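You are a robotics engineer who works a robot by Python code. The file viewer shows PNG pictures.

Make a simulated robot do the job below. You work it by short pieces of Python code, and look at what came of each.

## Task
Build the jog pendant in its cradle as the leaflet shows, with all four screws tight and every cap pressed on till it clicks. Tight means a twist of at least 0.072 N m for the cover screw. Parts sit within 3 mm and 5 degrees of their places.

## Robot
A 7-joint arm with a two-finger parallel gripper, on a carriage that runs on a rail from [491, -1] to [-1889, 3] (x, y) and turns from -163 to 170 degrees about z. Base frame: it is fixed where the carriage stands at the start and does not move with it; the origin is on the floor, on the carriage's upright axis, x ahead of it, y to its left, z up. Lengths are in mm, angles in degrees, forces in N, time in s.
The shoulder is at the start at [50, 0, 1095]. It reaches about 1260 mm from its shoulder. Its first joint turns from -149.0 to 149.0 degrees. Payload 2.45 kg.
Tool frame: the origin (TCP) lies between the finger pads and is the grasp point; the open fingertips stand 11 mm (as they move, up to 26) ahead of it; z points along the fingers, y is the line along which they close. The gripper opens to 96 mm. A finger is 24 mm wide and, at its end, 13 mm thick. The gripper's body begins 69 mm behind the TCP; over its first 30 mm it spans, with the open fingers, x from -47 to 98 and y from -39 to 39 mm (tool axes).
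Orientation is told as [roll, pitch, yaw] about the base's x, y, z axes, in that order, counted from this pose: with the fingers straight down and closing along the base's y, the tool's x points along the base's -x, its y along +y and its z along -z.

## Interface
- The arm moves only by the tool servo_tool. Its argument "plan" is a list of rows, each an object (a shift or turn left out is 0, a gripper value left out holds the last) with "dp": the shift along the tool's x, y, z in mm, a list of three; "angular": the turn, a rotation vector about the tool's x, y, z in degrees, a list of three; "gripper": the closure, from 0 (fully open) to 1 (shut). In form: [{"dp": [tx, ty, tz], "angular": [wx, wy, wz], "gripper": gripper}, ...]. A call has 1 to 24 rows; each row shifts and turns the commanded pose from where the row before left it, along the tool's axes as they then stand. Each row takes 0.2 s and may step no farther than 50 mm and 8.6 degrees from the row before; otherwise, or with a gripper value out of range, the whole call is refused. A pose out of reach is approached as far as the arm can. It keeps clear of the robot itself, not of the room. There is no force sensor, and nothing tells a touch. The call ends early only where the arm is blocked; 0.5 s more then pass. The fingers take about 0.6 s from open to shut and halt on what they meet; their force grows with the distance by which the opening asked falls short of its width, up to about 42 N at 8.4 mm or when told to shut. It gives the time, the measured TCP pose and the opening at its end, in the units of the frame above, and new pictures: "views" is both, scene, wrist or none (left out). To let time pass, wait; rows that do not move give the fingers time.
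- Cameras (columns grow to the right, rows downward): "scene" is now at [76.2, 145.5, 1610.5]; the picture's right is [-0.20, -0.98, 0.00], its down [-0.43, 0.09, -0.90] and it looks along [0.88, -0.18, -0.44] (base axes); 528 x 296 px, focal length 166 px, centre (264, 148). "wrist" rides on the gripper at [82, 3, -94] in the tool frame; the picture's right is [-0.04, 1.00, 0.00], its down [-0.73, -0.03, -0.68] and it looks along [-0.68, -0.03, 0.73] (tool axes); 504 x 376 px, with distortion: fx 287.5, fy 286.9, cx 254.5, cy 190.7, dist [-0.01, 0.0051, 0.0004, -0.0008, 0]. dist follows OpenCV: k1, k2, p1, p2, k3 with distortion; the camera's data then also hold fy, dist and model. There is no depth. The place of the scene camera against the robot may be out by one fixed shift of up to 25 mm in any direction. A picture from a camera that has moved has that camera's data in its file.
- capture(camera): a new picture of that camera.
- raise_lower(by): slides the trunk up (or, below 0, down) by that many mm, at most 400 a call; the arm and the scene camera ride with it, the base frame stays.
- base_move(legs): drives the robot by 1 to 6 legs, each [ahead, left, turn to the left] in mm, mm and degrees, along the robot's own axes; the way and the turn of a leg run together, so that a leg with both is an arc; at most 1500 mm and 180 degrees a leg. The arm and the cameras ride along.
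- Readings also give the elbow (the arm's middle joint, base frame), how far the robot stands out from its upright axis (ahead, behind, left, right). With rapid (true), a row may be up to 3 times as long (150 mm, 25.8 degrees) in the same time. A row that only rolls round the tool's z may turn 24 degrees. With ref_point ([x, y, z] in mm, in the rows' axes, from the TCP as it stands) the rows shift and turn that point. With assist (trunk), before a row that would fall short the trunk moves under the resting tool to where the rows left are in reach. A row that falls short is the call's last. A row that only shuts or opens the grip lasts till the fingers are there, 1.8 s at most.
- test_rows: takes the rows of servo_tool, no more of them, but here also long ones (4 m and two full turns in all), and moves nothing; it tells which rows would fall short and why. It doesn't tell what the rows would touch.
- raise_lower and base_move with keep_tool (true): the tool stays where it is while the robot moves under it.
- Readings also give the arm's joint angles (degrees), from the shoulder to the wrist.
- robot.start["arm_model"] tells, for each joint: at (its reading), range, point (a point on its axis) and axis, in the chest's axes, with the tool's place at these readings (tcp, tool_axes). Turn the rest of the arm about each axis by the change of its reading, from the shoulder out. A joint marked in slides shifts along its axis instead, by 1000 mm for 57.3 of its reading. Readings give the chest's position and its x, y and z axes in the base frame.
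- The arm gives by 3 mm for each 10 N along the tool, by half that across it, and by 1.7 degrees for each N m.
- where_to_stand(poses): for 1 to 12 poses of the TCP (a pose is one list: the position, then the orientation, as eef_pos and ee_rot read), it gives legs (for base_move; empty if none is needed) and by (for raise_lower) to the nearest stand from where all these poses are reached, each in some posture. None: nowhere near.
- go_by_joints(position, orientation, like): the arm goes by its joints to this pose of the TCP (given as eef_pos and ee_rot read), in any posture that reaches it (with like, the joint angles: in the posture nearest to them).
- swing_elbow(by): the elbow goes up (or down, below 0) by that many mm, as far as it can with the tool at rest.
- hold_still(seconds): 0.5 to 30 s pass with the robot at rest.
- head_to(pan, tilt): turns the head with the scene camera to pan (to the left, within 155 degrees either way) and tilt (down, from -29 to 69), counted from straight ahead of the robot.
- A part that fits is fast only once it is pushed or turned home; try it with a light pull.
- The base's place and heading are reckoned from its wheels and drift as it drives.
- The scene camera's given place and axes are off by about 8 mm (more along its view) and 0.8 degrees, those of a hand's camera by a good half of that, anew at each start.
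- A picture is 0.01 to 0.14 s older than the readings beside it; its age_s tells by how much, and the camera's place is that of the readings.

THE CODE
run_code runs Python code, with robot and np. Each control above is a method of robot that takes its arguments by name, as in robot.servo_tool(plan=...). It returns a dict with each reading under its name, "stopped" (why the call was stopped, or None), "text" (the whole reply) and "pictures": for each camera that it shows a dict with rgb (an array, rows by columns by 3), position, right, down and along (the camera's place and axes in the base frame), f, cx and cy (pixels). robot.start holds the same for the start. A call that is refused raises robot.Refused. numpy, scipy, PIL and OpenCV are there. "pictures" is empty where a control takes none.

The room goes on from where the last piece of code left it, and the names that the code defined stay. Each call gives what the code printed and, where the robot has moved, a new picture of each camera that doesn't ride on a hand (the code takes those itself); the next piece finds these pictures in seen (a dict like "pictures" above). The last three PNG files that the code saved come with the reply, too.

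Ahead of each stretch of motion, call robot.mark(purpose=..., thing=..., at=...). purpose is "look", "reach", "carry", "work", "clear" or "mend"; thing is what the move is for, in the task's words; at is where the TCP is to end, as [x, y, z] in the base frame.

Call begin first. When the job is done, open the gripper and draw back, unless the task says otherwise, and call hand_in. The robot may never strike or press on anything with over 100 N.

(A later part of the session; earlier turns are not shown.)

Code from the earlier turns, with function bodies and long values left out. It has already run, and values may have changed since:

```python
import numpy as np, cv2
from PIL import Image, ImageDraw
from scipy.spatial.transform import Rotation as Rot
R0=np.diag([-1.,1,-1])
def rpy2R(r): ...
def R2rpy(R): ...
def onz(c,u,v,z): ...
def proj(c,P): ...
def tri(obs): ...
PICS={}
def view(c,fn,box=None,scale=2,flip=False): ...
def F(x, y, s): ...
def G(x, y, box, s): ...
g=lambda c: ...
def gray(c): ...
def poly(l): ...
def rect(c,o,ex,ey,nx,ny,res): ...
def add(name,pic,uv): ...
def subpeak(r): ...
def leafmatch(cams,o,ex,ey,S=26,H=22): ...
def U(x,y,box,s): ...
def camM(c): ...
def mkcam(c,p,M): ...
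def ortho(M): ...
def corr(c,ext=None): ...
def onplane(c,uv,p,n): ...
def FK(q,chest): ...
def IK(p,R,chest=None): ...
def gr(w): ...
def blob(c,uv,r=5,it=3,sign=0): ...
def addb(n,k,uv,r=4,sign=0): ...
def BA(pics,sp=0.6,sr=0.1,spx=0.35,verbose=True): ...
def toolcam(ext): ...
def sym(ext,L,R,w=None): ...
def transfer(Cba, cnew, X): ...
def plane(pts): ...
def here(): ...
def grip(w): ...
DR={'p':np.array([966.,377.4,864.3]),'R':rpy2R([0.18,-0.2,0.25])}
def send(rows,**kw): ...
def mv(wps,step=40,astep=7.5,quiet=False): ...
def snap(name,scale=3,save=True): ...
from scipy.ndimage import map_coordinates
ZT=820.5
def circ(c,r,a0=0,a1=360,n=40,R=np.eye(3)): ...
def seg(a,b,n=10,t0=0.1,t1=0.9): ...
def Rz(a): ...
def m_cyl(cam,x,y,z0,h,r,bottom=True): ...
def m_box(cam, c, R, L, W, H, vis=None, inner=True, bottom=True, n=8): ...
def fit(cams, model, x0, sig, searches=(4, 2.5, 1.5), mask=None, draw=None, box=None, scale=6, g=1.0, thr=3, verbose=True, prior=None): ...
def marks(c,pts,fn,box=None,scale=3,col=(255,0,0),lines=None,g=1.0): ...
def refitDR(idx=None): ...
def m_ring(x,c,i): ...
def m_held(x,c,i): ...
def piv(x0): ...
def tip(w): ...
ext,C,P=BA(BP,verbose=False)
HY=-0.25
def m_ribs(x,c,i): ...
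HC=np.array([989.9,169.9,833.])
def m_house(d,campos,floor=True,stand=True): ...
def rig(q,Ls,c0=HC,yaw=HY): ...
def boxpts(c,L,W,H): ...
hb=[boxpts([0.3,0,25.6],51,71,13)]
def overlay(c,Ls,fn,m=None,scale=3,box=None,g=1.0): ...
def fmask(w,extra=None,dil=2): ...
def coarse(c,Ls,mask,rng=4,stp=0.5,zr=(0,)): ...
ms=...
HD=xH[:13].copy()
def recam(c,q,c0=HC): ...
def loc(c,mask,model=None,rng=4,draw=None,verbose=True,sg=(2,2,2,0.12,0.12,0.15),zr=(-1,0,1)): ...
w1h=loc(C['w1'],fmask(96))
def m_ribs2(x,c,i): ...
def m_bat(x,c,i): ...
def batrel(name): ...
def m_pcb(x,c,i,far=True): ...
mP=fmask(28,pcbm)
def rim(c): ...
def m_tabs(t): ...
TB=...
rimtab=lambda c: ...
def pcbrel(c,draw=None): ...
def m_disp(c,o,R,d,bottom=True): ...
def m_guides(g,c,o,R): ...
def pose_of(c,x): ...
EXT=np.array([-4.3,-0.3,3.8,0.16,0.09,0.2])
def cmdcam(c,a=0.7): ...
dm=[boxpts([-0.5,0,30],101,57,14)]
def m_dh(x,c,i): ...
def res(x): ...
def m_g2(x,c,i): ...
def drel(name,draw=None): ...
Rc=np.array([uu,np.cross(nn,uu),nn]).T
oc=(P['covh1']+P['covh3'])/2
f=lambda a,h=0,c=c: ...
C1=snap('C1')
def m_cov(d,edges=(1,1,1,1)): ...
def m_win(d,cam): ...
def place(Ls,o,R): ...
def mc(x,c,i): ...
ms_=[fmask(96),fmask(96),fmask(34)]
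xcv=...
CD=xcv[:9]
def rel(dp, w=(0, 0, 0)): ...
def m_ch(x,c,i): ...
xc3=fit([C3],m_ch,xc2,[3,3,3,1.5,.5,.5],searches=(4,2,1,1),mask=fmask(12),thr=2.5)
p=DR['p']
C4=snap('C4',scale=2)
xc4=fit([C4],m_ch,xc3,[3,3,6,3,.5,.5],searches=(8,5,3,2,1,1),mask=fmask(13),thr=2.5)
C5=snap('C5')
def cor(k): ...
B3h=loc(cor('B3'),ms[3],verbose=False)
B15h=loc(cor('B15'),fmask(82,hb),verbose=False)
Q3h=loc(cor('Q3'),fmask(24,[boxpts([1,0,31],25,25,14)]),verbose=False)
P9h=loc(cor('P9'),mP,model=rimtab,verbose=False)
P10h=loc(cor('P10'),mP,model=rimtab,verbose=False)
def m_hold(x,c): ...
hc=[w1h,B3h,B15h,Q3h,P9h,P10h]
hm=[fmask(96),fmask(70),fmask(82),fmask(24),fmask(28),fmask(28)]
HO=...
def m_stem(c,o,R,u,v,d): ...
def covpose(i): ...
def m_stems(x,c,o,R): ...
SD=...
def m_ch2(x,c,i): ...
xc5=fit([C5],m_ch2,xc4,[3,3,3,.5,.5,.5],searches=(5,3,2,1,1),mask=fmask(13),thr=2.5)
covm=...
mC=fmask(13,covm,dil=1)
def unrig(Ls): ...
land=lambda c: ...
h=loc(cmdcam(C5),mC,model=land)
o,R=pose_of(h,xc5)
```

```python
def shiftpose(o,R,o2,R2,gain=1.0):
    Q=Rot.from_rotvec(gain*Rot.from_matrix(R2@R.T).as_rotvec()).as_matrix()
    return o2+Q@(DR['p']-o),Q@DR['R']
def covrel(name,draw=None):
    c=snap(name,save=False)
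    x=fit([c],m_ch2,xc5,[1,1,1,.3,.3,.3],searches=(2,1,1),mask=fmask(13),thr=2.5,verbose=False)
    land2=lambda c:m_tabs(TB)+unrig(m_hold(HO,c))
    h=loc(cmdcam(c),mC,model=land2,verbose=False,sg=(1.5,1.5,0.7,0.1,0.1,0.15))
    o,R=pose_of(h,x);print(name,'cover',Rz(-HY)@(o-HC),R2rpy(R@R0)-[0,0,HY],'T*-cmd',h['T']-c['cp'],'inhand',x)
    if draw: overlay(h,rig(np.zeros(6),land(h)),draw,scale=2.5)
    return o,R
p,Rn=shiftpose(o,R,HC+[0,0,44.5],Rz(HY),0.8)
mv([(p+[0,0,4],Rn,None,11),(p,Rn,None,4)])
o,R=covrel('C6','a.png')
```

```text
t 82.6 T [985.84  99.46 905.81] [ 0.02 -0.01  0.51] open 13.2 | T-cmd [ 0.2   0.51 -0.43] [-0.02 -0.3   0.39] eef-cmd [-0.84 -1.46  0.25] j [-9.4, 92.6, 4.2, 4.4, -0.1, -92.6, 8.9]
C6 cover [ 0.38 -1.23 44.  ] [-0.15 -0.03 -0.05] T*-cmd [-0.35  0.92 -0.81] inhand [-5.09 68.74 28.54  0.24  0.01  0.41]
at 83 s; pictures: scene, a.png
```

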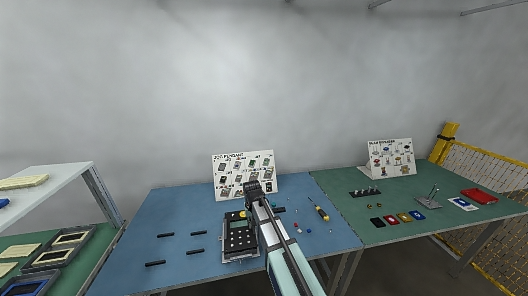

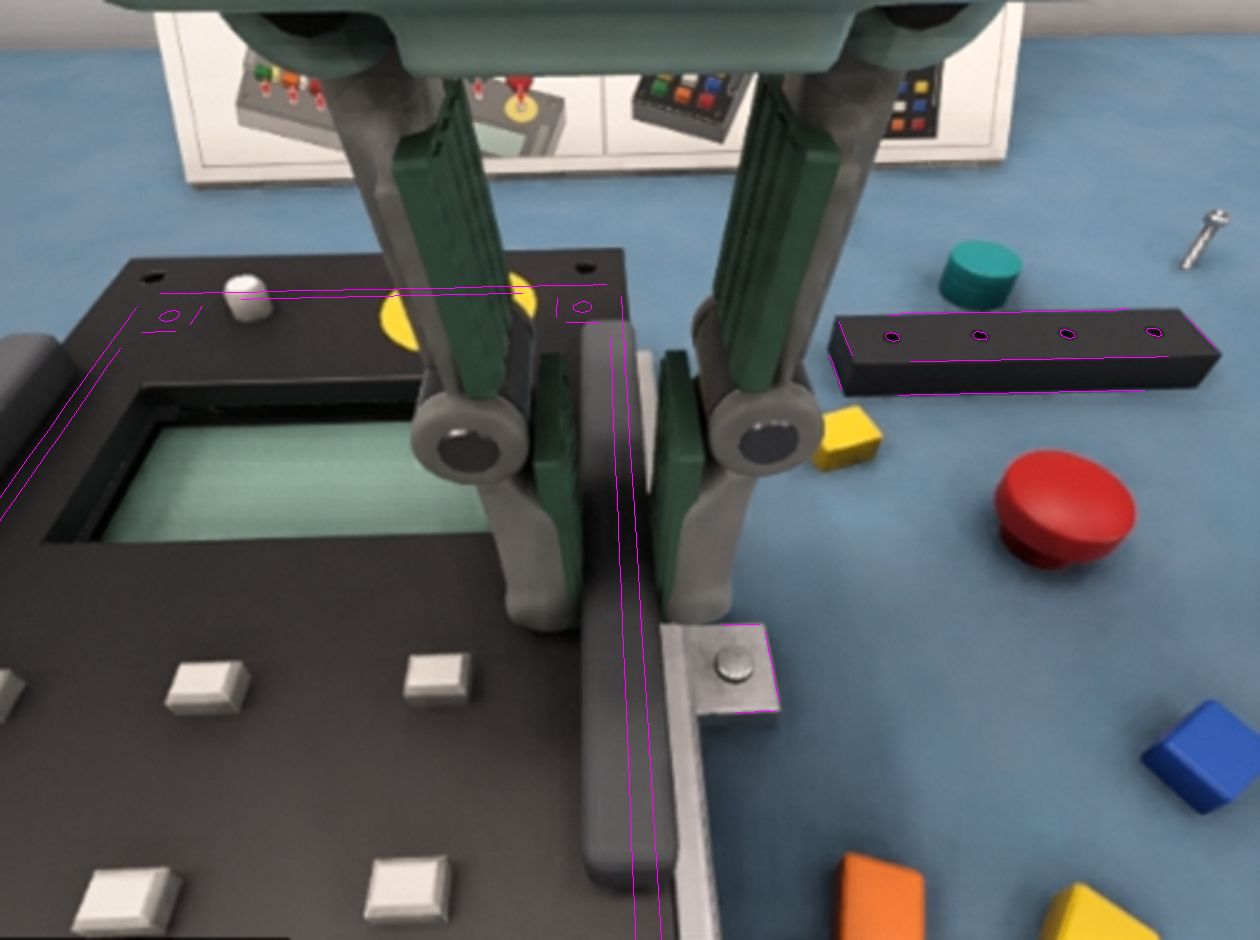

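```python
mv([(DR['p']+[-0.4,1.15,-2.2],None,None,1.4)],quiet=True)
o,R=covrel('C7')
```

```text
C7 cover [-0.06  0.09 41.62] [-0.29 -0.03  0.23] T*-cmd [ 0.01  1.15 -0.86] inhand [-5.04 68.72 28.53  0.25 -0.    0.42]
at 84 s; pictures: scene
```

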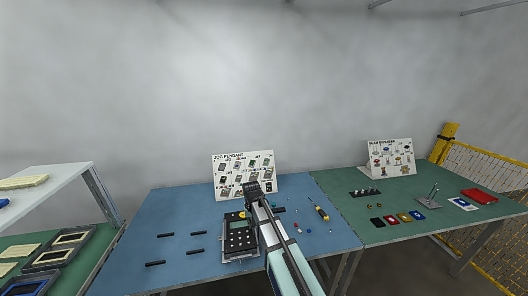

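```python
mv([(DR['p']+[0,0,-6.5],None,None,1.7)],quiet=True)
o,R=covrel('C8','a.png')
```

```text
C8 cover [-0.41  0.4  39.07] [-0.15  0.13  0.02] T*-cmd [-0.53  1.38  3.01] inhand [-5.09 68.74 28.61  0.26 -0.01  0.43]
at 84 s; pictures: scene, a.png
```

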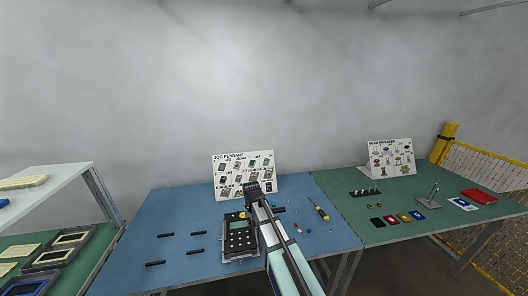

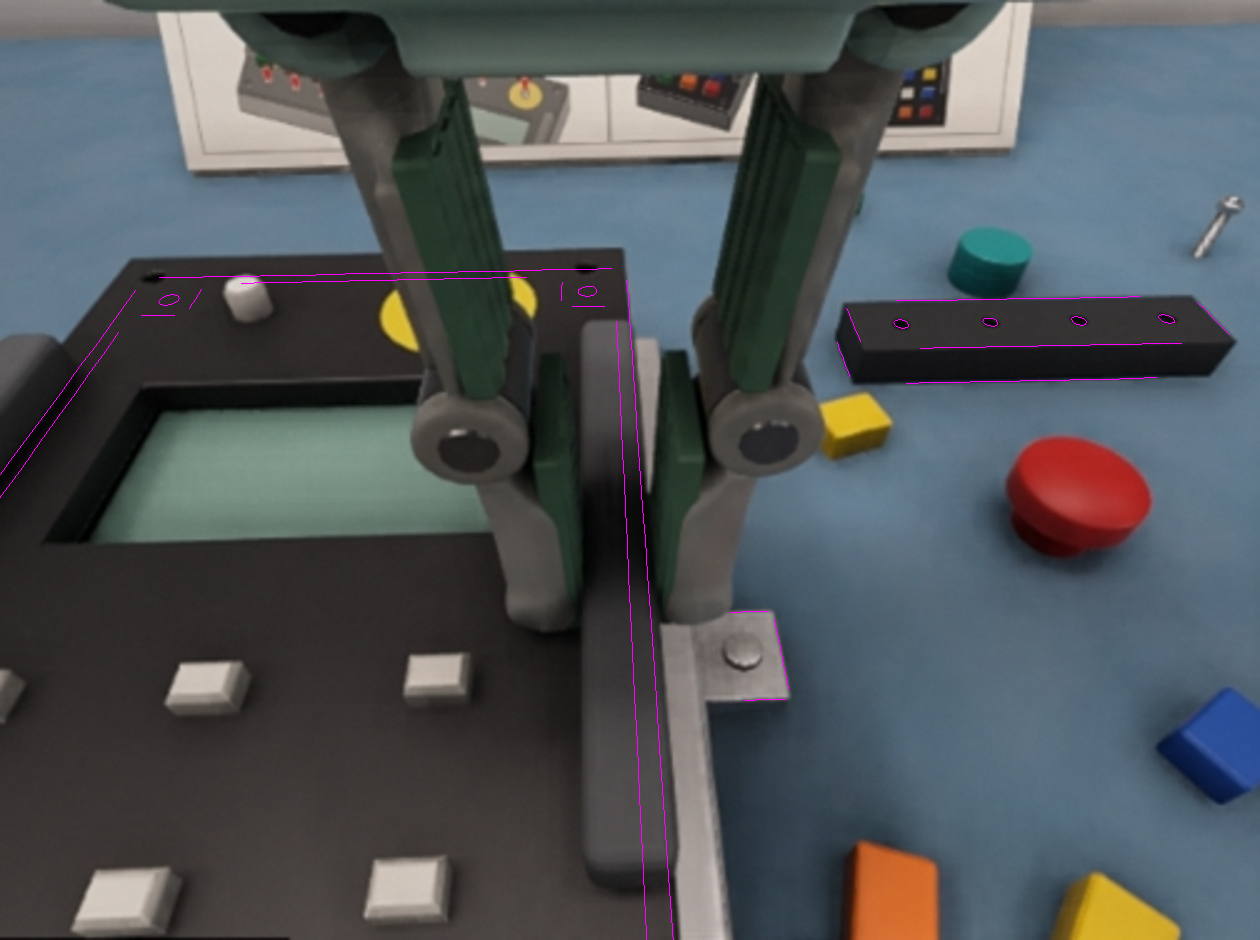

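```python
def m_wb(x,c,o,R):
    wu,wl,ww=CD[3:6];return place([seg([wu+wl/2,-ww/2+25,-x[0]],[wu+wl/2,ww/2-3,-x[0]],10),seg([wu-wl/2+12,ww/2,-x[0]],[wu+wl/2,ww/2,-x[0]],10)],o,R)
o_,R_=pose_of(C4,xc5)
for t0 in (5,8): fit([C4],lambda x,c,i:m_wb(x,c,o_,R_),[t0],[3],searches=(4,2,1),mask=fmask(13))
ims=[marks(cor('P2'),[],'/tmp/t.png',(0,280,110,376),7,g=0.45),marks(cor('P7'),[],'/tmp/t.png',(394,100,504,196),7,g=0.45),marks(cor('P1'),[],'/tmp/t.png',(0,200,125,290),6,g=0.45),marks(cor('V2'),[],'/tmp/t.png',(155,95,280,160),6,g=0.45)]
im=Image.new('RGB',(1540,1220));[im.paste(t,(770*(i%2),672*(i//2))) for i,t in enumerate(ims)];im.save('a.png')
```

```text
fit [6.23] sd [0.08] n 20 med|e| 0.24
fit [6.24] sd [0.08] n 20 med|e| 0.24
at 84 s; pictures: a.png
```

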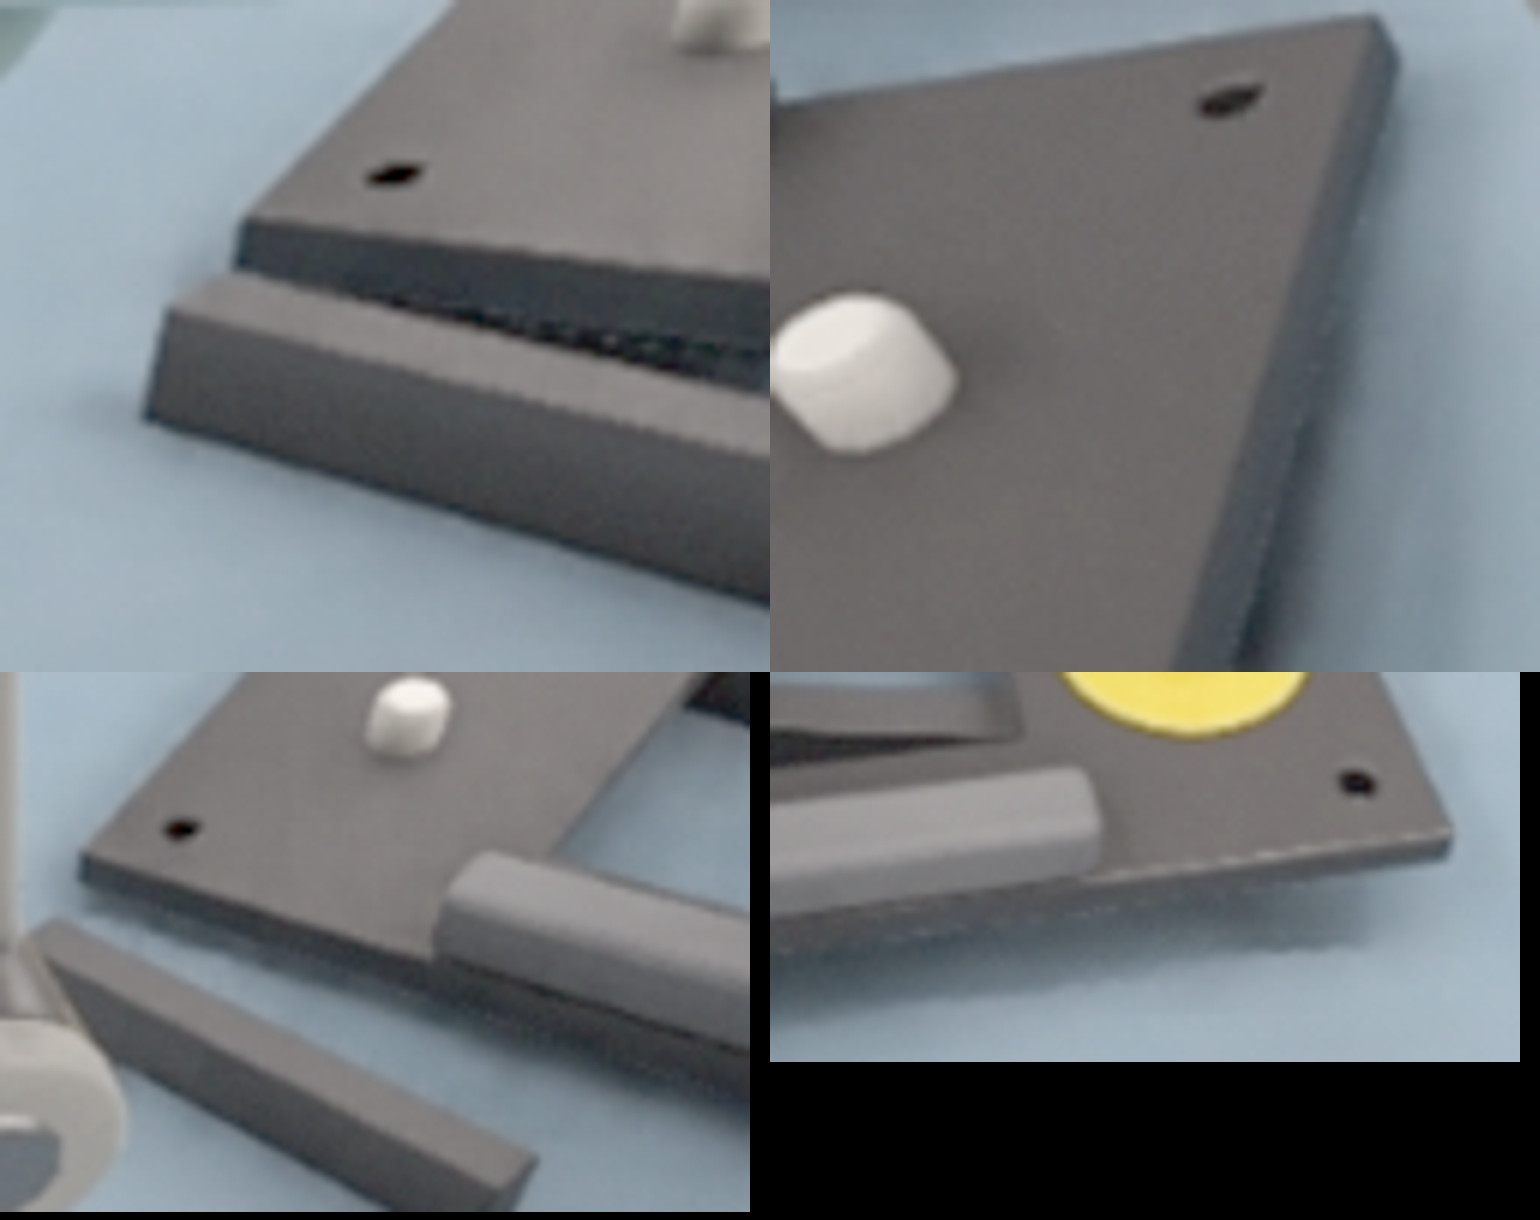

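```python
def m_scr(x,c,i):
    o=HC+Rz(HY)@[29.56+x[0],-1.3+x[1],28.8+x[2]];R=Rz(HY)
    return place([seg([24.5,-10,0],[24.5,44,0],12),seg([-12,46.7,0],[24.5,46.7,0],10)],o,R)
land2=lambda c:m_tabs(TB)+unrig(m_hold(HO,c))
for k in ('C5','C6','C7','C8'):
    c=cor(k);h=loc(cmdcam(c) if k!='C8' else c,mC,model=land2,verbose=False,sg=(3,3,3,0.1,0.1,0.15))
    o,R=pose_of(h,xc5)
    s=fit([h],m_scr,[0,0,0],[2,2,0],searches=(3,2,1),mask=fmask(13),thr=8,verbose=False)
    print(k,'cover',Rz(-HY)@(o-HC),R2rpy(R@R0)-[0,0,HY],'T*-cmd',h['T']-c['cp'],'reading-cmd',c['T']-c['cp'],c['tp']-c['cp'],'screen shift',s)
```

```text
C5 cover [-0.02 25.   53.86] [-0.11 -0.37 -0.47] T*-cmd [-0.59  2.16 -0.85] reading-cmd [-0.72  0.72 -0.38] [-0.3 -1.2 -1.6] screen shift [1.83 1.79 0.  ]
C6 cover [ 0.25 -1.22 44.26] [-0.12  0.01 -0.05] T*-cmd [-0.39  0.94 -0.66] reading-cmd [ 0.2   0.51 -0.43] [-0.84 -1.46  0.25] screen shift [1.56 2.24 0.  ]
C7 cover [-0.18  0.12 41.94] [-0.23  0.02  0.24] T*-cmd [-0.05  1.16 -0.64] reading-cmd [-1.29 -0.13 -0.79] [-0.14 -1.11  0.75] screen shift [2.27 2.44 0.  ]
C8 cover [-0.64  0.43 39.67] [-0.06  0.22  0.05] T*-cmd [-0.65  1.41  3.4 ] reading-cmd [ 0.31 -1.19  4.33] [-1.04 -0.41  3.35] screen shift [1.86 2.37 0.  ]
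at 84 s; pictures: none, as the robot has not moved
```

```python
tc=toolcam(EXT)
def edgepts(c,a,b,n=12,s=3):
    im=cv2.GaussianBlur(np.sqrt(c['rgb'].astype(np.float32)/255)*255,(0,0),0.6);a=np.array(a);b=np.array(b);t=(b-a)/np.linalg.norm(b-a);nr=np.array([-t[1],t[0]]);out=[]
    for f in np.linspace(0,1,n):
        m=a+(b-a)*f;ts=np.arange(-s,s+.01,.1)
        pr=np.mean([np.stack([map_coordinates(im[...,k],[(m+ts[:,None]*nr+j*t)[:,1],(m+ts[:,None]*nr+j*t)[:,0]],order=3) for k in range(3)],-1) for j in(-1,0,1)],0)
        g=np.linalg.norm(np.gradient(pr,axis=0),axis=1);out.append(m+ts[np.argmax(g)]*nr)
    return np.array(out)
c=cor('C4')
for nm,a,b,z in [('far edge part',(749,305),(754,375),28.5),('near edge part',(812,1072),(816,1120),28.5),('rib right',(795,770),(811,1010),20),('rib right far',(759,400),(769,540),20)]:
    print(nm,np.array([onz(tc,*p,z) for p in edgepts(c,F(*a,3),F(*b,3),4)])[:,:2].round(2).tolist())
c=cor('C5');h=loc(cmdcam(c),mC,model=land,verbose=False)
for nm,a,b in [('rim outer',(893,700),(985,1120)),('rim inner',(880,740),(955,1120))]:
    print(nm,np.array([Rz(-HY)@(onz(h,*p,864)-HC) for p in edgepts(c,F(*a,3),F(*b,3),5,2)])[:,:2].round(2).tolist())
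o,R=pose_of(tc|{'T':np.zeros(3),'Rt':np.eye(3)},xc5);print((np.array([[110,-74.5,0],[80,-74.5,0],[-70,-74.5,0]])@R.T+o))
marks(cor('C8'),[],'a.png',(215,0,275,290),4,g=0.6)
```

```text
far edge part [[-114.66, -6.44], [-104.09, -6.37], [-94.21, -6.38], [-84.94, -6.31]]
near edge part [[54.58, -6.13], [56.24, -6.1], [57.86, -6.03], [59.44, -5.92]]
rib right [[19.47, -6.54], [30.97, -6.47], [41.08, -6.43], [50.03, -6.4]]
rib right far [[-64.43, -6.67], [-49.73, -6.62], [-36.61, -6.74], [-24.8, -6.59]]
rim outer [[6.7, -74.09], [-15.03, -74.37], [-33.23, -74.42], [-48.68, -74.45], [-61.96, -74.44]]
rim inner [[-1.9, -70.27], [-20.35, -70.61], [-36.12, -70.91], [-49.76, -71.07], [-61.7, -70.92]]
[[-114.48   -6.56   28.22]
 [ -84.48   -6.35   28.2 ]
 [  65.52   -5.28   28.14]]
at 84 s; pictures: a.png
```

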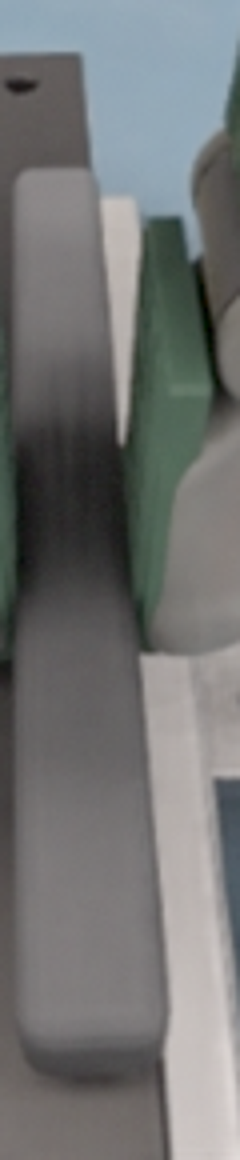

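```python
xcf=xc5.copy();xcf[1]=68.25;xcf[5]=0.11
def covrel(name,draw=None,free=True):
    c=snap(name,save=False)
    h=loc(cmdcam(c) if free else c,mC,model=land2,verbose=False,sg=(2,2,1.0,0.1,0.1,0.15))
    o,R=pose_of(h,xcf);print(name,'cover',Rz(-HY)@(o-HC),R2rpy(R@R0)-[0,0,HY],'T*-cmd',h['T']-c['cp'],'read',R2rpy(c['Rt']),'cmd',R2rpy(c['cR']))
    if draw: overlay(h,rig(np.zeros(6),land(h)),draw,scale=2.5)
    return o,R
p=DR['p'].copy()
mv([(p+[0,0,4.3],None,None,2.2),(p+[0.1,0,5.6],Rz(-0.45)@DR['R'])],quiet=True)
o,R=covrel('C9')
```

```text
C9 cover [-0.23 -0.23 41.2 ] [-0.22  0.22 -0.09] T*-cmd [-0.86  1.34 -0.48] read [ 0.01  0.17 -0.16] cmd [ 0.04  0.29 -0.33]
at 86 s; pictures: scene
```

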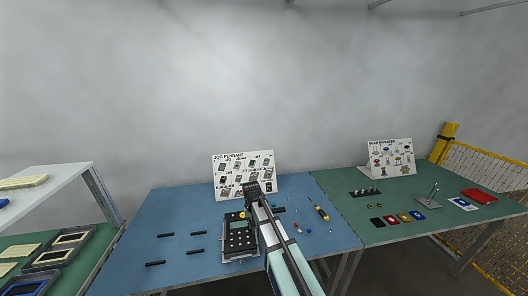

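```python
p=DR['p'].copy()
mv([(p+[0.25,0.15,-1.0],None),(p+[0.25,0.15,-5.4],None,None,1.5)],quiet=True)
o,R=covrel('C10',free=False)
```

```text
C10 cover [ 0.52 -0.29 38.1 ] [-0.   -0.63 -0.02] T*-cmd [-0.71  1.01  1.49] read [ 0.15 -0.65 -0.03] cmd [ 0.04  0.29 -0.33]
at 87 s; pictures: scene
```

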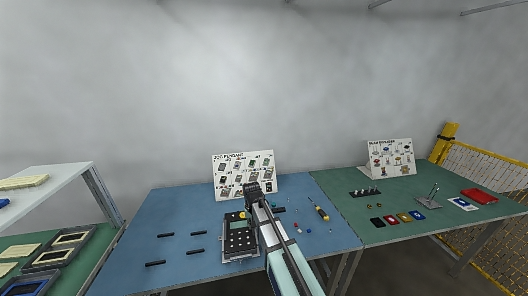

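```python
p=DR['p'].copy()
mv([(p+[-0.6,0,0.3],None),(p+[-1.3,0,0.3],None),(p+[-1.3,0,-0.4],None)],quiet=True)
o,R=covrel('C11',free=False)
```

```text
C11 cover [ 0.21 -0.19 37.97] [ 0.07 -0.57 -0.06] T*-cmd [0.27 1.08 1.68] read [ 0.23 -0.55 -0.07] cmd [ 0.04  0.29 -0.33]
at 87 s; pictures: scene
```

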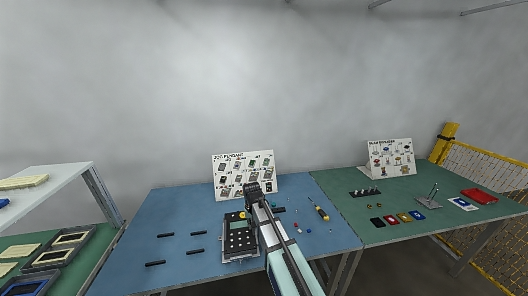

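```python
p=DR['p'].copy()
mv([(p+[-0.4,0,0.9],None),(p+[-1.0,0,0.9],None),(p+[-1.0,0,0.0],None)],quiet=True)
o,R=covrel('C12',free=False)
```

```text
C12 cover [-0.54 -0.02 38.23] [ 0.13 -0.45 -0.08] T*-cmd [0.56 1.23 1.88] read [ 0.31 -0.44 -0.12] cmd [ 0.04  0.29 -0.33]
at 88 s; pictures: scene
```

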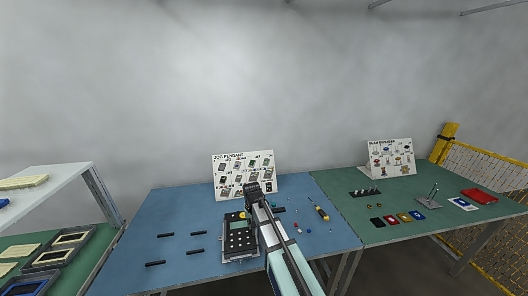

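```python
p=DR['p'].copy()
mv([(p+[-0.4,0,0.9],None),(p+[-0.9,0,0.9],None),(p+[-0.9,0,0.0],None)],quiet=True)
o,R=covrel('C13',free=False)
```

```text
C13 cover [-0.97  0.11 38.24] [ 0.14 -0.41 -0.15] T*-cmd [0.97 1.36 1.88] read [ 0.31 -0.42 -0.18] cmd [ 0.04  0.29 -0.33]
at 89 s; pictures: scene
```

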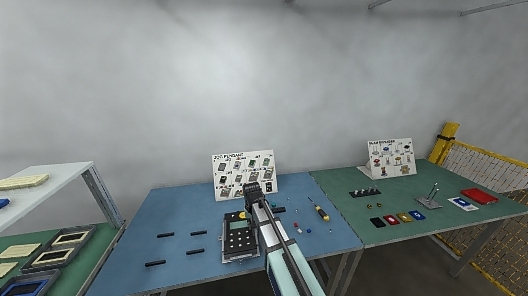

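```python
p=DR['p'].copy()
mv([(p+[1.2,0,0.9],None),(p+[2.4,0,0.9],None),(p+[2.4,0,0.5],None)],quiet=True)
o,R=covrel('C14',free=False)
```

```text
C14 cover [-1.14  0.14 38.32] [ 0.15 -0.38 -0.15] T*-cmd [-1.59  1.38  1.45] read [ 0.33 -0.39 -0.12] cmd [ 0.04  0.29 -0.33]
at 90 s; pictures: scene
```

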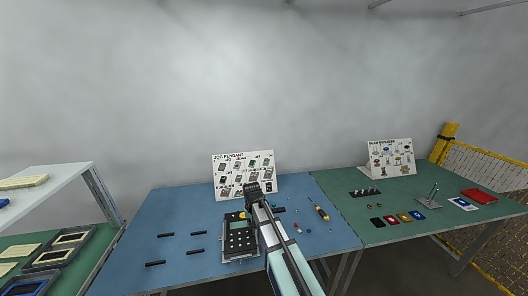

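```python
for k in ('C7','C8','C9','C10','C11','C12','C13','C14'):
    c=cor(k);h=loc(c,mC,model=land2,verbose=False,sg=(3,3,3,0.1,0.1,0.15))
    o,R=pose_of(h,xcf)
    s=fit([h],m_scr,[0.4,0.4,1.7],[2,2,0],searches=(3,2,1),mask=fmask(13),thr=8,verbose=False)
    print(k,'cover',Rz(-HY)@(o-HC),R2rpy(R@R0)-[0,0,HY],'screen shift',s)
robot.mark(purpose='clear',thing='cover',at=[985,100,930])
grip(28)
C15=snap('C15',scale=2)
x=fit([C15],m_ch2,xc5,[2,2,2,.5,.5,.5],searches=(3,2,1,1),mask=fmask(28),thr=2.5)
```

```text
C7 cover [-0.18 -0.35 41.96] [-0.22  0.03  0.54] screen shift [0.47 0.99 1.7 ]
C8 cover [-0.64 -0.04 39.67] [-0.05  0.22  0.35] screen shift [0.02 0.85 1.7 ]
C9 cover [-0.19 -0.24 41.09] [-0.23  0.2  -0.09] screen shift [0.58 1.45 1.7 ]
C10 cover [ 0.52 -0.29 38.11] [ 0.   -0.63 -0.02] screen shift [0.32 0.99 1.7 ]
C11 cover [ 0.14 -0.17 38.16] [ 0.09 -0.55 -0.06] screen shift [0.38 1.17 1.7 ]
C12 cover [-0.58 -0.   38.34] [ 0.15 -0.43 -0.08] screen shift [0.52 1.4  1.7 ]
C13 cover [-1.    0.12 38.33] [ 0.15 -0.4  -0.15] screen shift [0.26 1.37 1.7 ]
C14 cover [-1.18  0.16 38.43] [ 0.17 -0.37 -0.15] screen shift [0.13 1.47 1.7 ]
opening 28.4 
fit [-4.54 69.43 26.98  0.19 -0.69  0.35] sd [0.08 0.08 0.13 0.06 0.06 0.04] n 103 med|e| 0.25
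at 90 s; pictures: scene, C15.png
```

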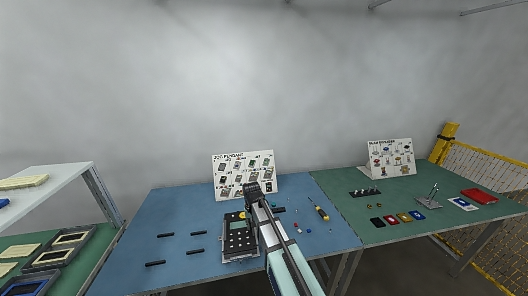

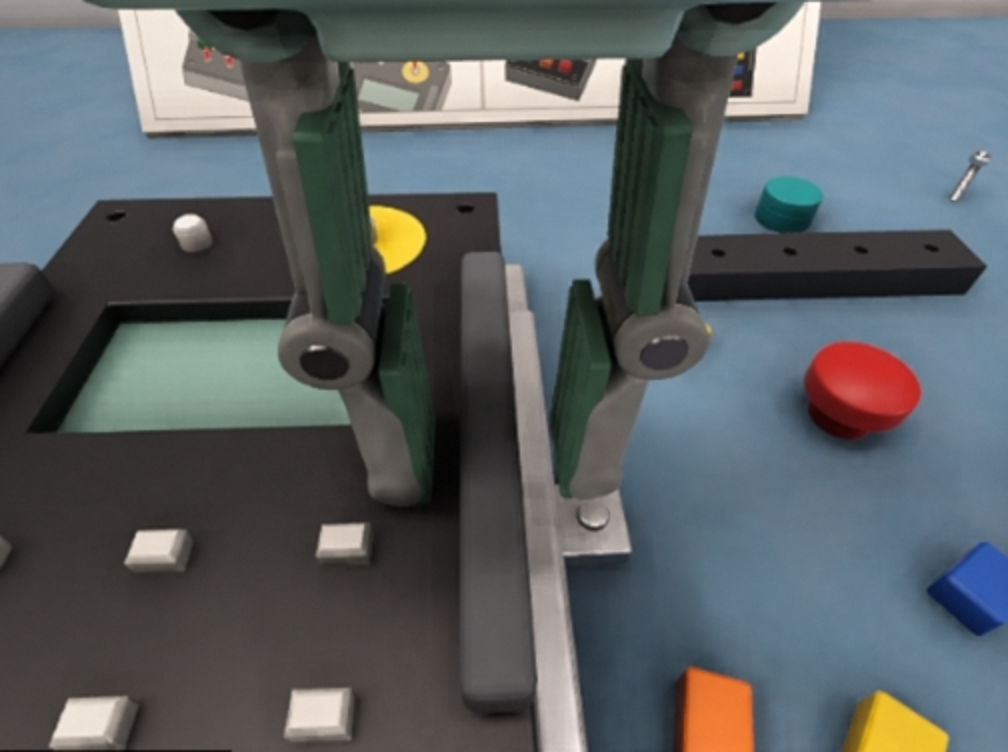

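```python
def crop_at(c,P,r=18,scale=10,g=0.8):
    u,v=proj(c,P)[0];b=(int(u-r),int(v-r),int(u+r),int(v+r));return marks(c,[],'/tmp/t.png',b,scale,g=g),b
def sheet(items,fn,cols=4):
    W=max(i.width for i in items);H=max(i.height for i in items);im=Image.new('RGB',(W*cols,H*((len(items)+cols-1)//cols)))
    for k,t in enumerate(items): im.paste(t,(W*(k%cols),H*(k//cols)))
    im.save(fn)
s1=tri([(C['w1'],*F(602,405,2)),(cor('C15'),*F(969,176,2)),(cor('D1'),*F(1221,65,3))]);s2=tri([(C['w1'],*F(653,507,2)),(cor('D1'),*F(1430,87,3))])
s3=tri([(C['W0'],832/2,272/2),(cor('C1'),*F(888,163,3))]);print(s1,s2,s3)
its=[crop_at(c,p) for c,p in [(C['w1'],s1[0]),(cor('C15'),s1[0]),(cor('D1'),s1[0]),(cor('C8'),s1[0]),(C['w1'],s2[0]),(cor('D1'),s2[0]),(C['W0'],s3[0]),(cor('C1'),s3[0])]]
sheet([i[0] for i in its],'a.png');print([i[1] for i in its])
sc=seen['scene'];view(sc,'b.png',box=(220,190,350,265),scale=10)
```

```text
(array([1173.8 , -155.81,  834.45]), [1.05, 0.23, 1.15]) (array([1078.31, -177.07,  834.03]), [1.17, 1.17]) (array([850.45, 176.36, 832.88]), [1.05, 1.05])
[(184, 154, 220, 190), (0, 269, 36, 305), (78, 336, 114, 372), (2, 265, 38, 301), (159, 103, 195, 139), (9, 329, 45, 365), (398, 117, 434, 153), (189, 303, 225, 339)]
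at 90 s; pictures: a.png, b.png
```

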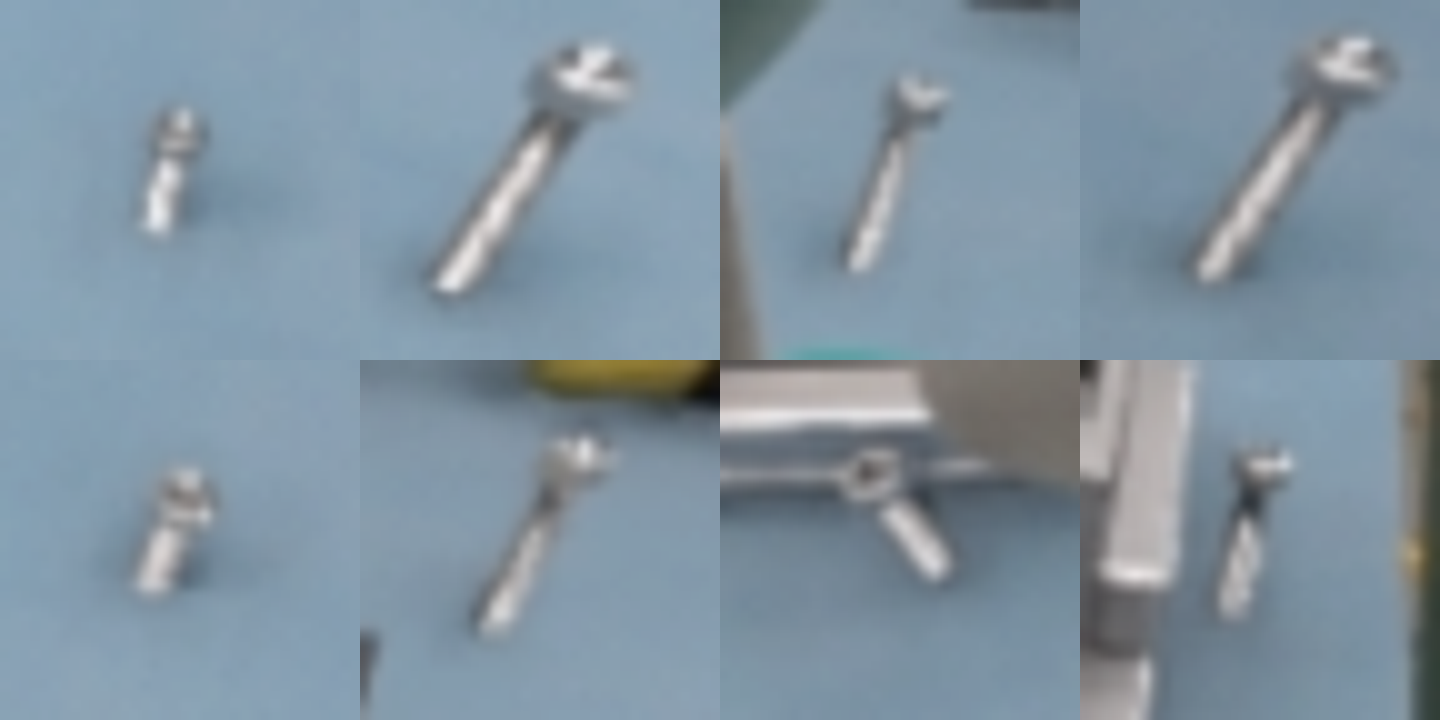

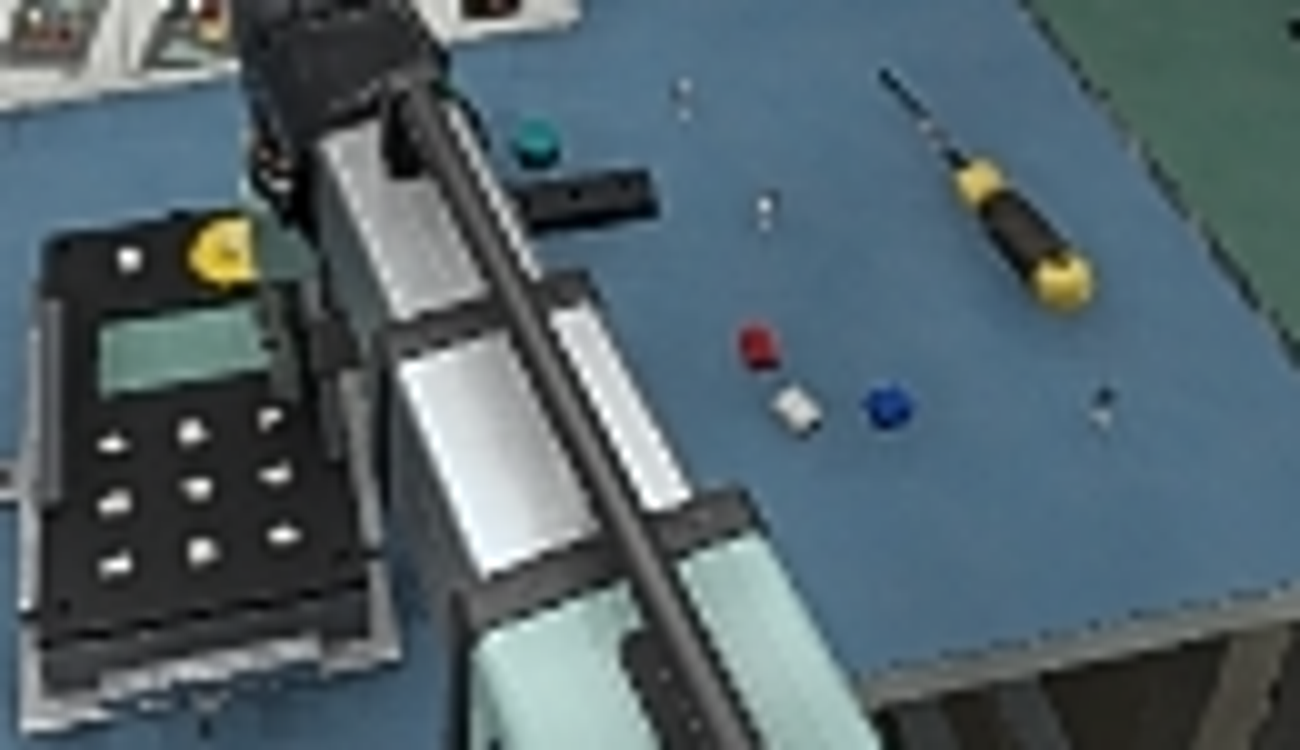

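```python
robot.mark(purpose='reach',thing='cover screw',at=[1078,-177,872])
p=DR['p'].copy()
mv([(p+[0,0,24],None,None,12),([992,60,925],rpy2R([0,0,25])),([1000,-15,895],rpy2R([0,0,90]),gr(34))],astep=8.4)
E1=snap('E1')
```

```text
t 93.7 T [998.54 -15.05 894.9 ] [-0.06 -0.28 90.19] open 34.5 | T-cmd [-1.46 -0.05 -0.1 ] [ 0.28 -0.06  0.19] eef-cmd [-0.3 -1.2 -0.8] j [1.5, 91.5, 4.4, 4.6, 0.2, -91.5, -91.7]
at 94 s; pictures: scene, E1.png
```

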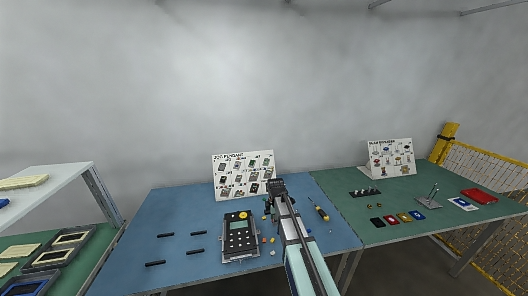

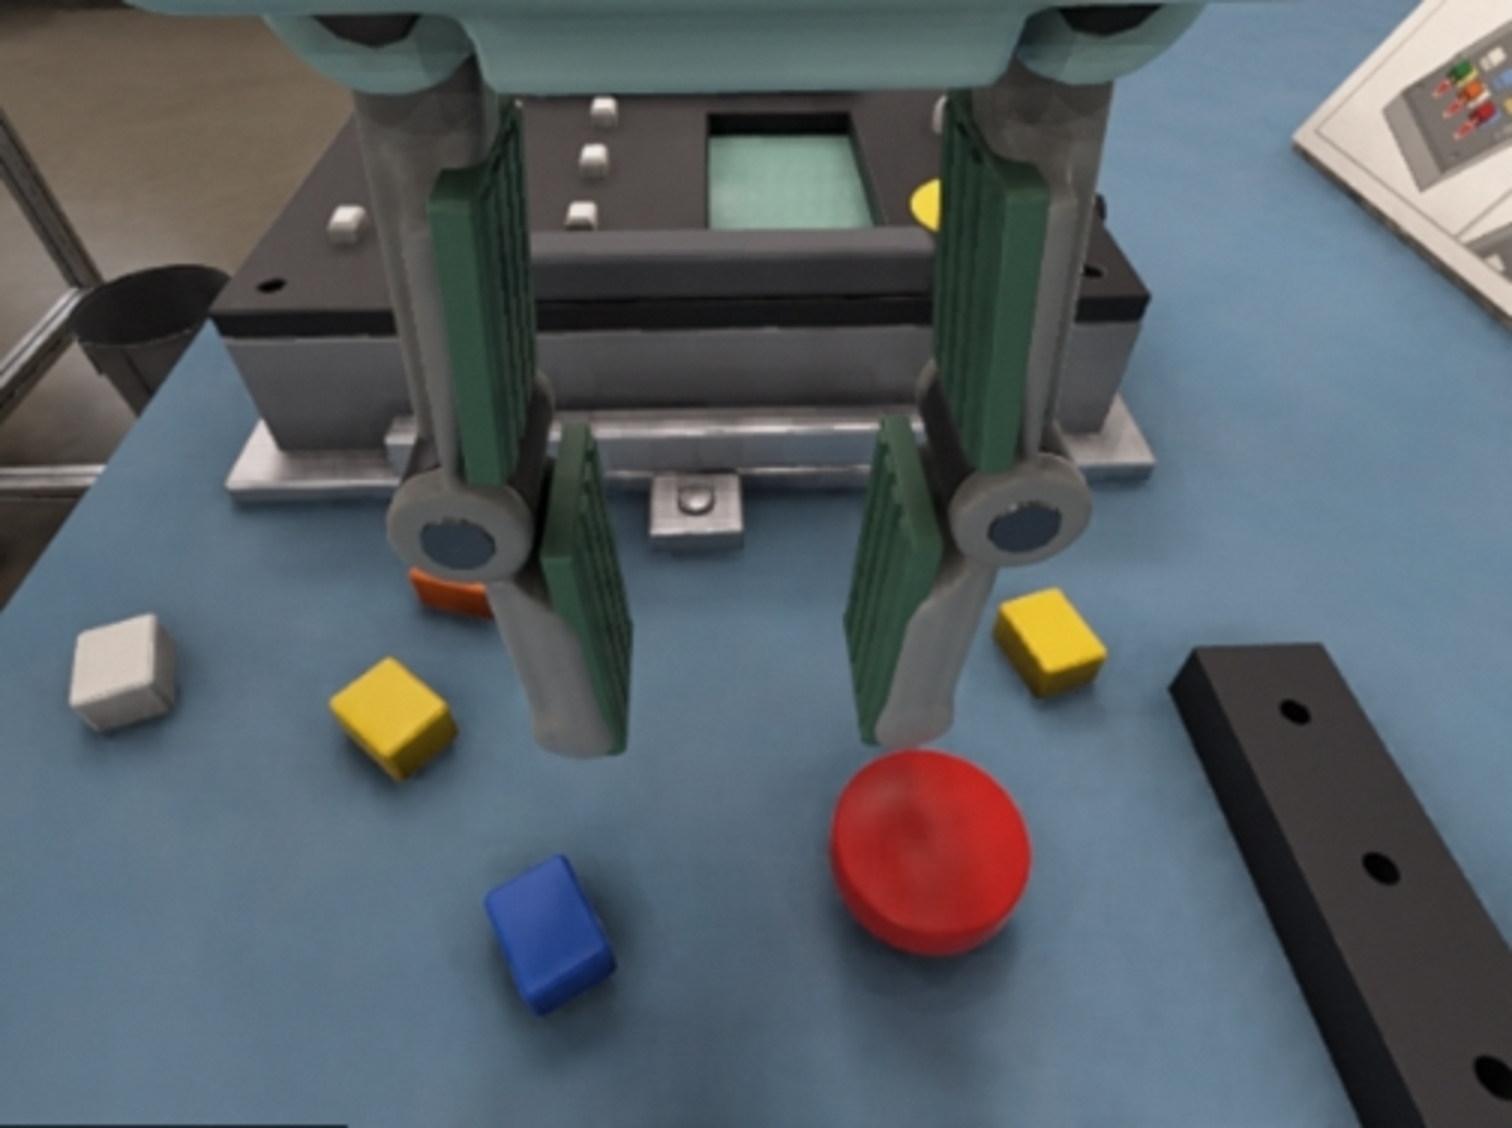

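```python
sheet([marks(E1,[],'/tmp/t.png',(370,220,445,300),10,g=0.5),marks(E1,[],'/tmp/t.png',(105,222,180,302),10,g=0.5)],'a.png',2)
L,W,zt=HD[:3]
side=lambda c:[seg([-L/2,-W/2,zt],[L/2,-W/2,zt],40,0.02,0.98),seg([-L/2,-W/2,-2],[-L/2,-W/2,zt],8),seg([L/2,-W/2,-2],[L/2,-W/2,zt],8)]+m_tabs(TB)[3:]+unrig(m_hold(HO,c))
E1h=loc(E1,fmask(34.5),model=side,sg=(3,3,3,.12,.12,.15))
def m_cs(x,c,i):
    R=Rz(HY)@Rot.from_rotvec(x[3:6],degrees=True).as_matrix();o=HC+Rz(HY)@x[:3]
    Lc,Wc=L,W
    return place([seg([a*66,-Wc/2,0],[a*Lc/2,-Wc/2,0],10,.05,.95) for a in(1,-1)]+[seg([a*Lc/2,-Wc/2,0],[a*Lc/2,20,0],12) for a in(1,-1)]+[seg([a*Lc/2,-Wc/2,0],[a*Lc/2,-Wc/2,-6],3,.2,.8) for a in(1,-1)]+[circ([s*HD[6],-HD[7],0],CD[2],n=12) for s in(1,-1)],o,R)
xs=fit([E1h],m_cs,[0,0,37.5,0,0,0],[2,0.3,2,0,1,0.2],searches=(3,2,1),mask=fmask(34.5,dil=0),thr=2.5)
overlay(E1h,m_cs(xs,E1h,0)+rig(np.zeros(6),side(E1h)),'b.png',box=(100,180,450,320),scale=4.4,g=0.6)
```

```text
fit [-0.27 -2.46  0.82  0.16  0.01  0.1 ] sd [0.08 0.07 0.19 0.09 0.06 0.05] n 102 med|e| 0.24
  T* [998.46 -12.44 894.59] [-0.08 -0.12 90.08] T*-cmd [-1.54  2.56 -0.41]
fit [-0.64  0.28 37.96  0.   -0.26 -0.29] sd [0.12 0.16 0.11 0.   0.1  0.15] n 44 med|e| 0.26
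at 94 s; pictures: a.png, b.png
```

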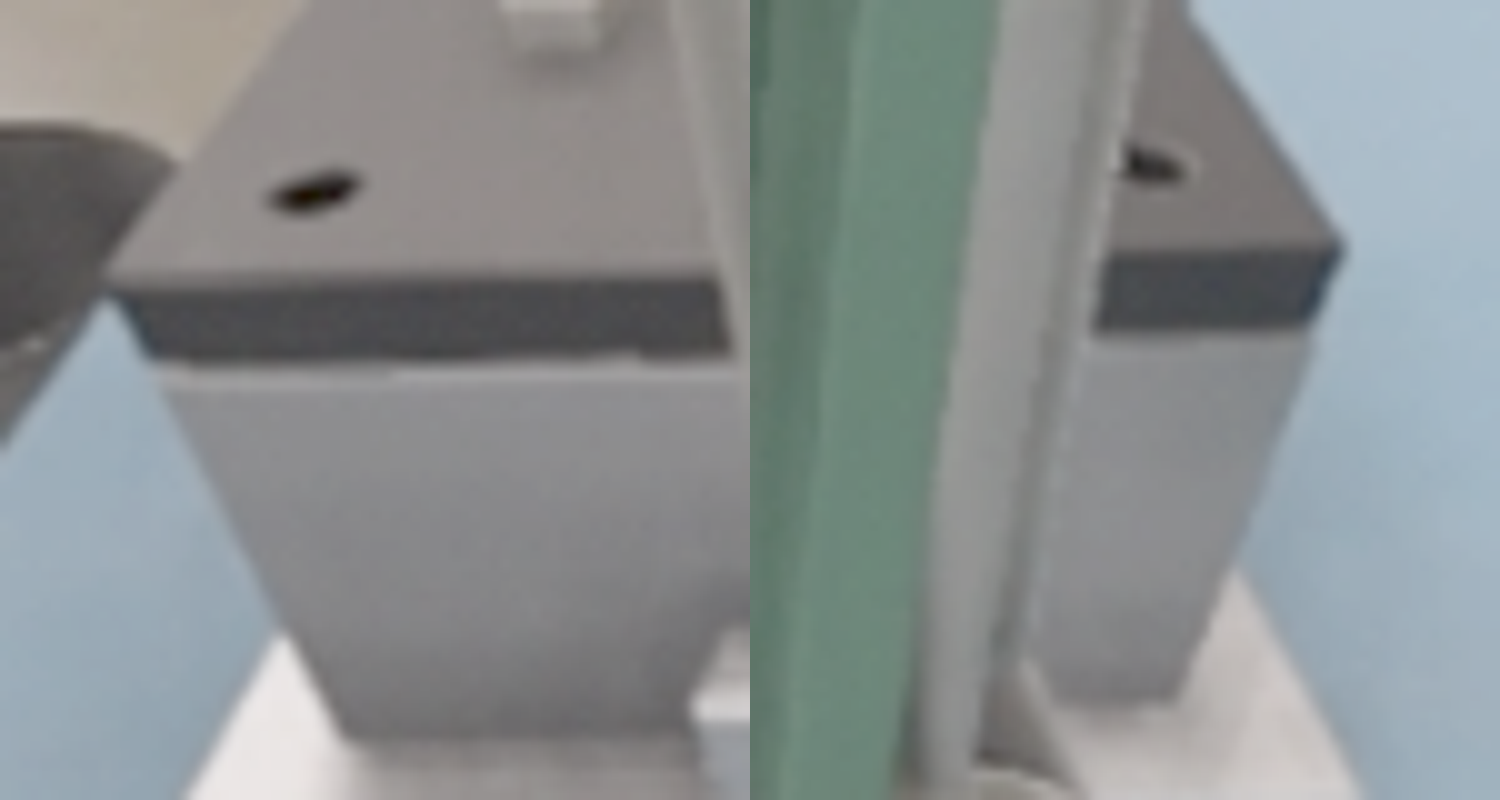

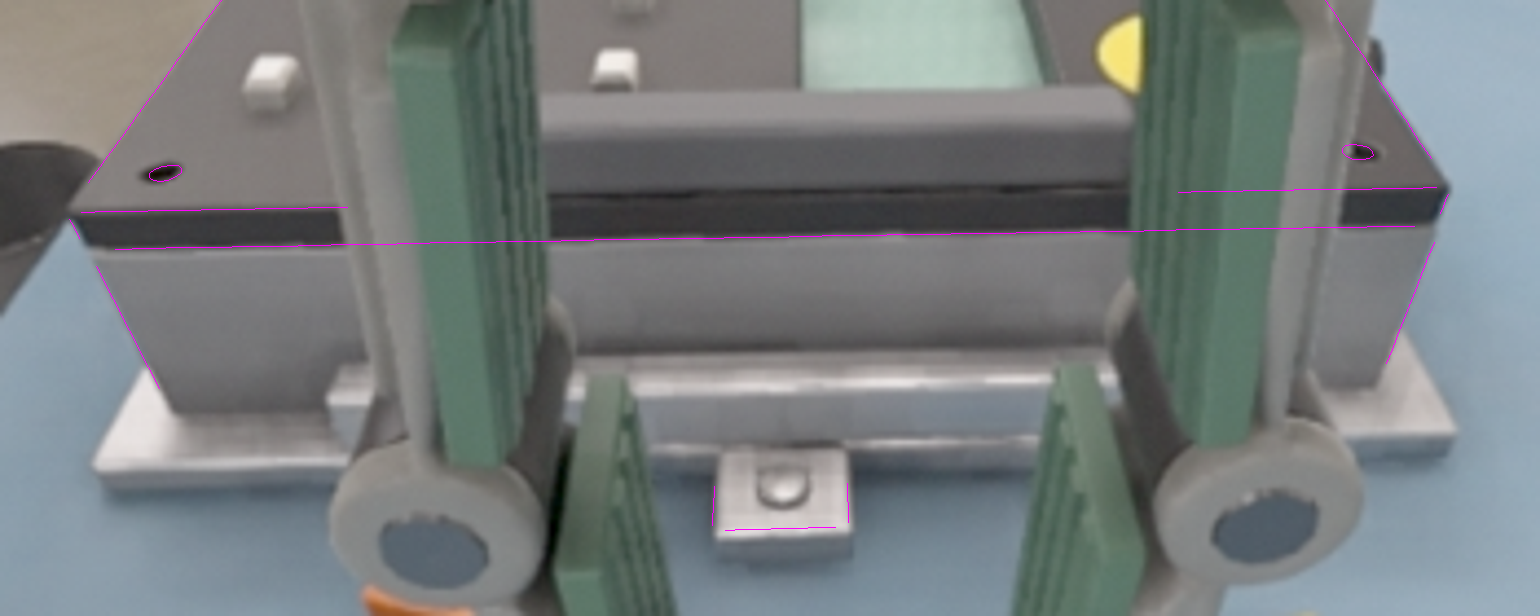

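```python
mv([([1050,-125,910],rpy2R([0,0,128]),gr(28)),([1078,-176,897],rpy2R([0,0,150]),None,25)],astep=8)
K1=snap('K1')
```

```text
t 95.9 T [1077.6  -176.09  898.18] [ -0.37  -0.04 150.1 ] open 28.4 | T-cmd [-0.4  -0.09  1.18] [ 0.34 -0.15  0.1 ] eef-cmd [0.3 0.5 0. ] j [14.3, 91.5, 7.3, 7.5, 0.3, -91.4, -164.4]
at 96 s; pictures: scene, K1.png
```

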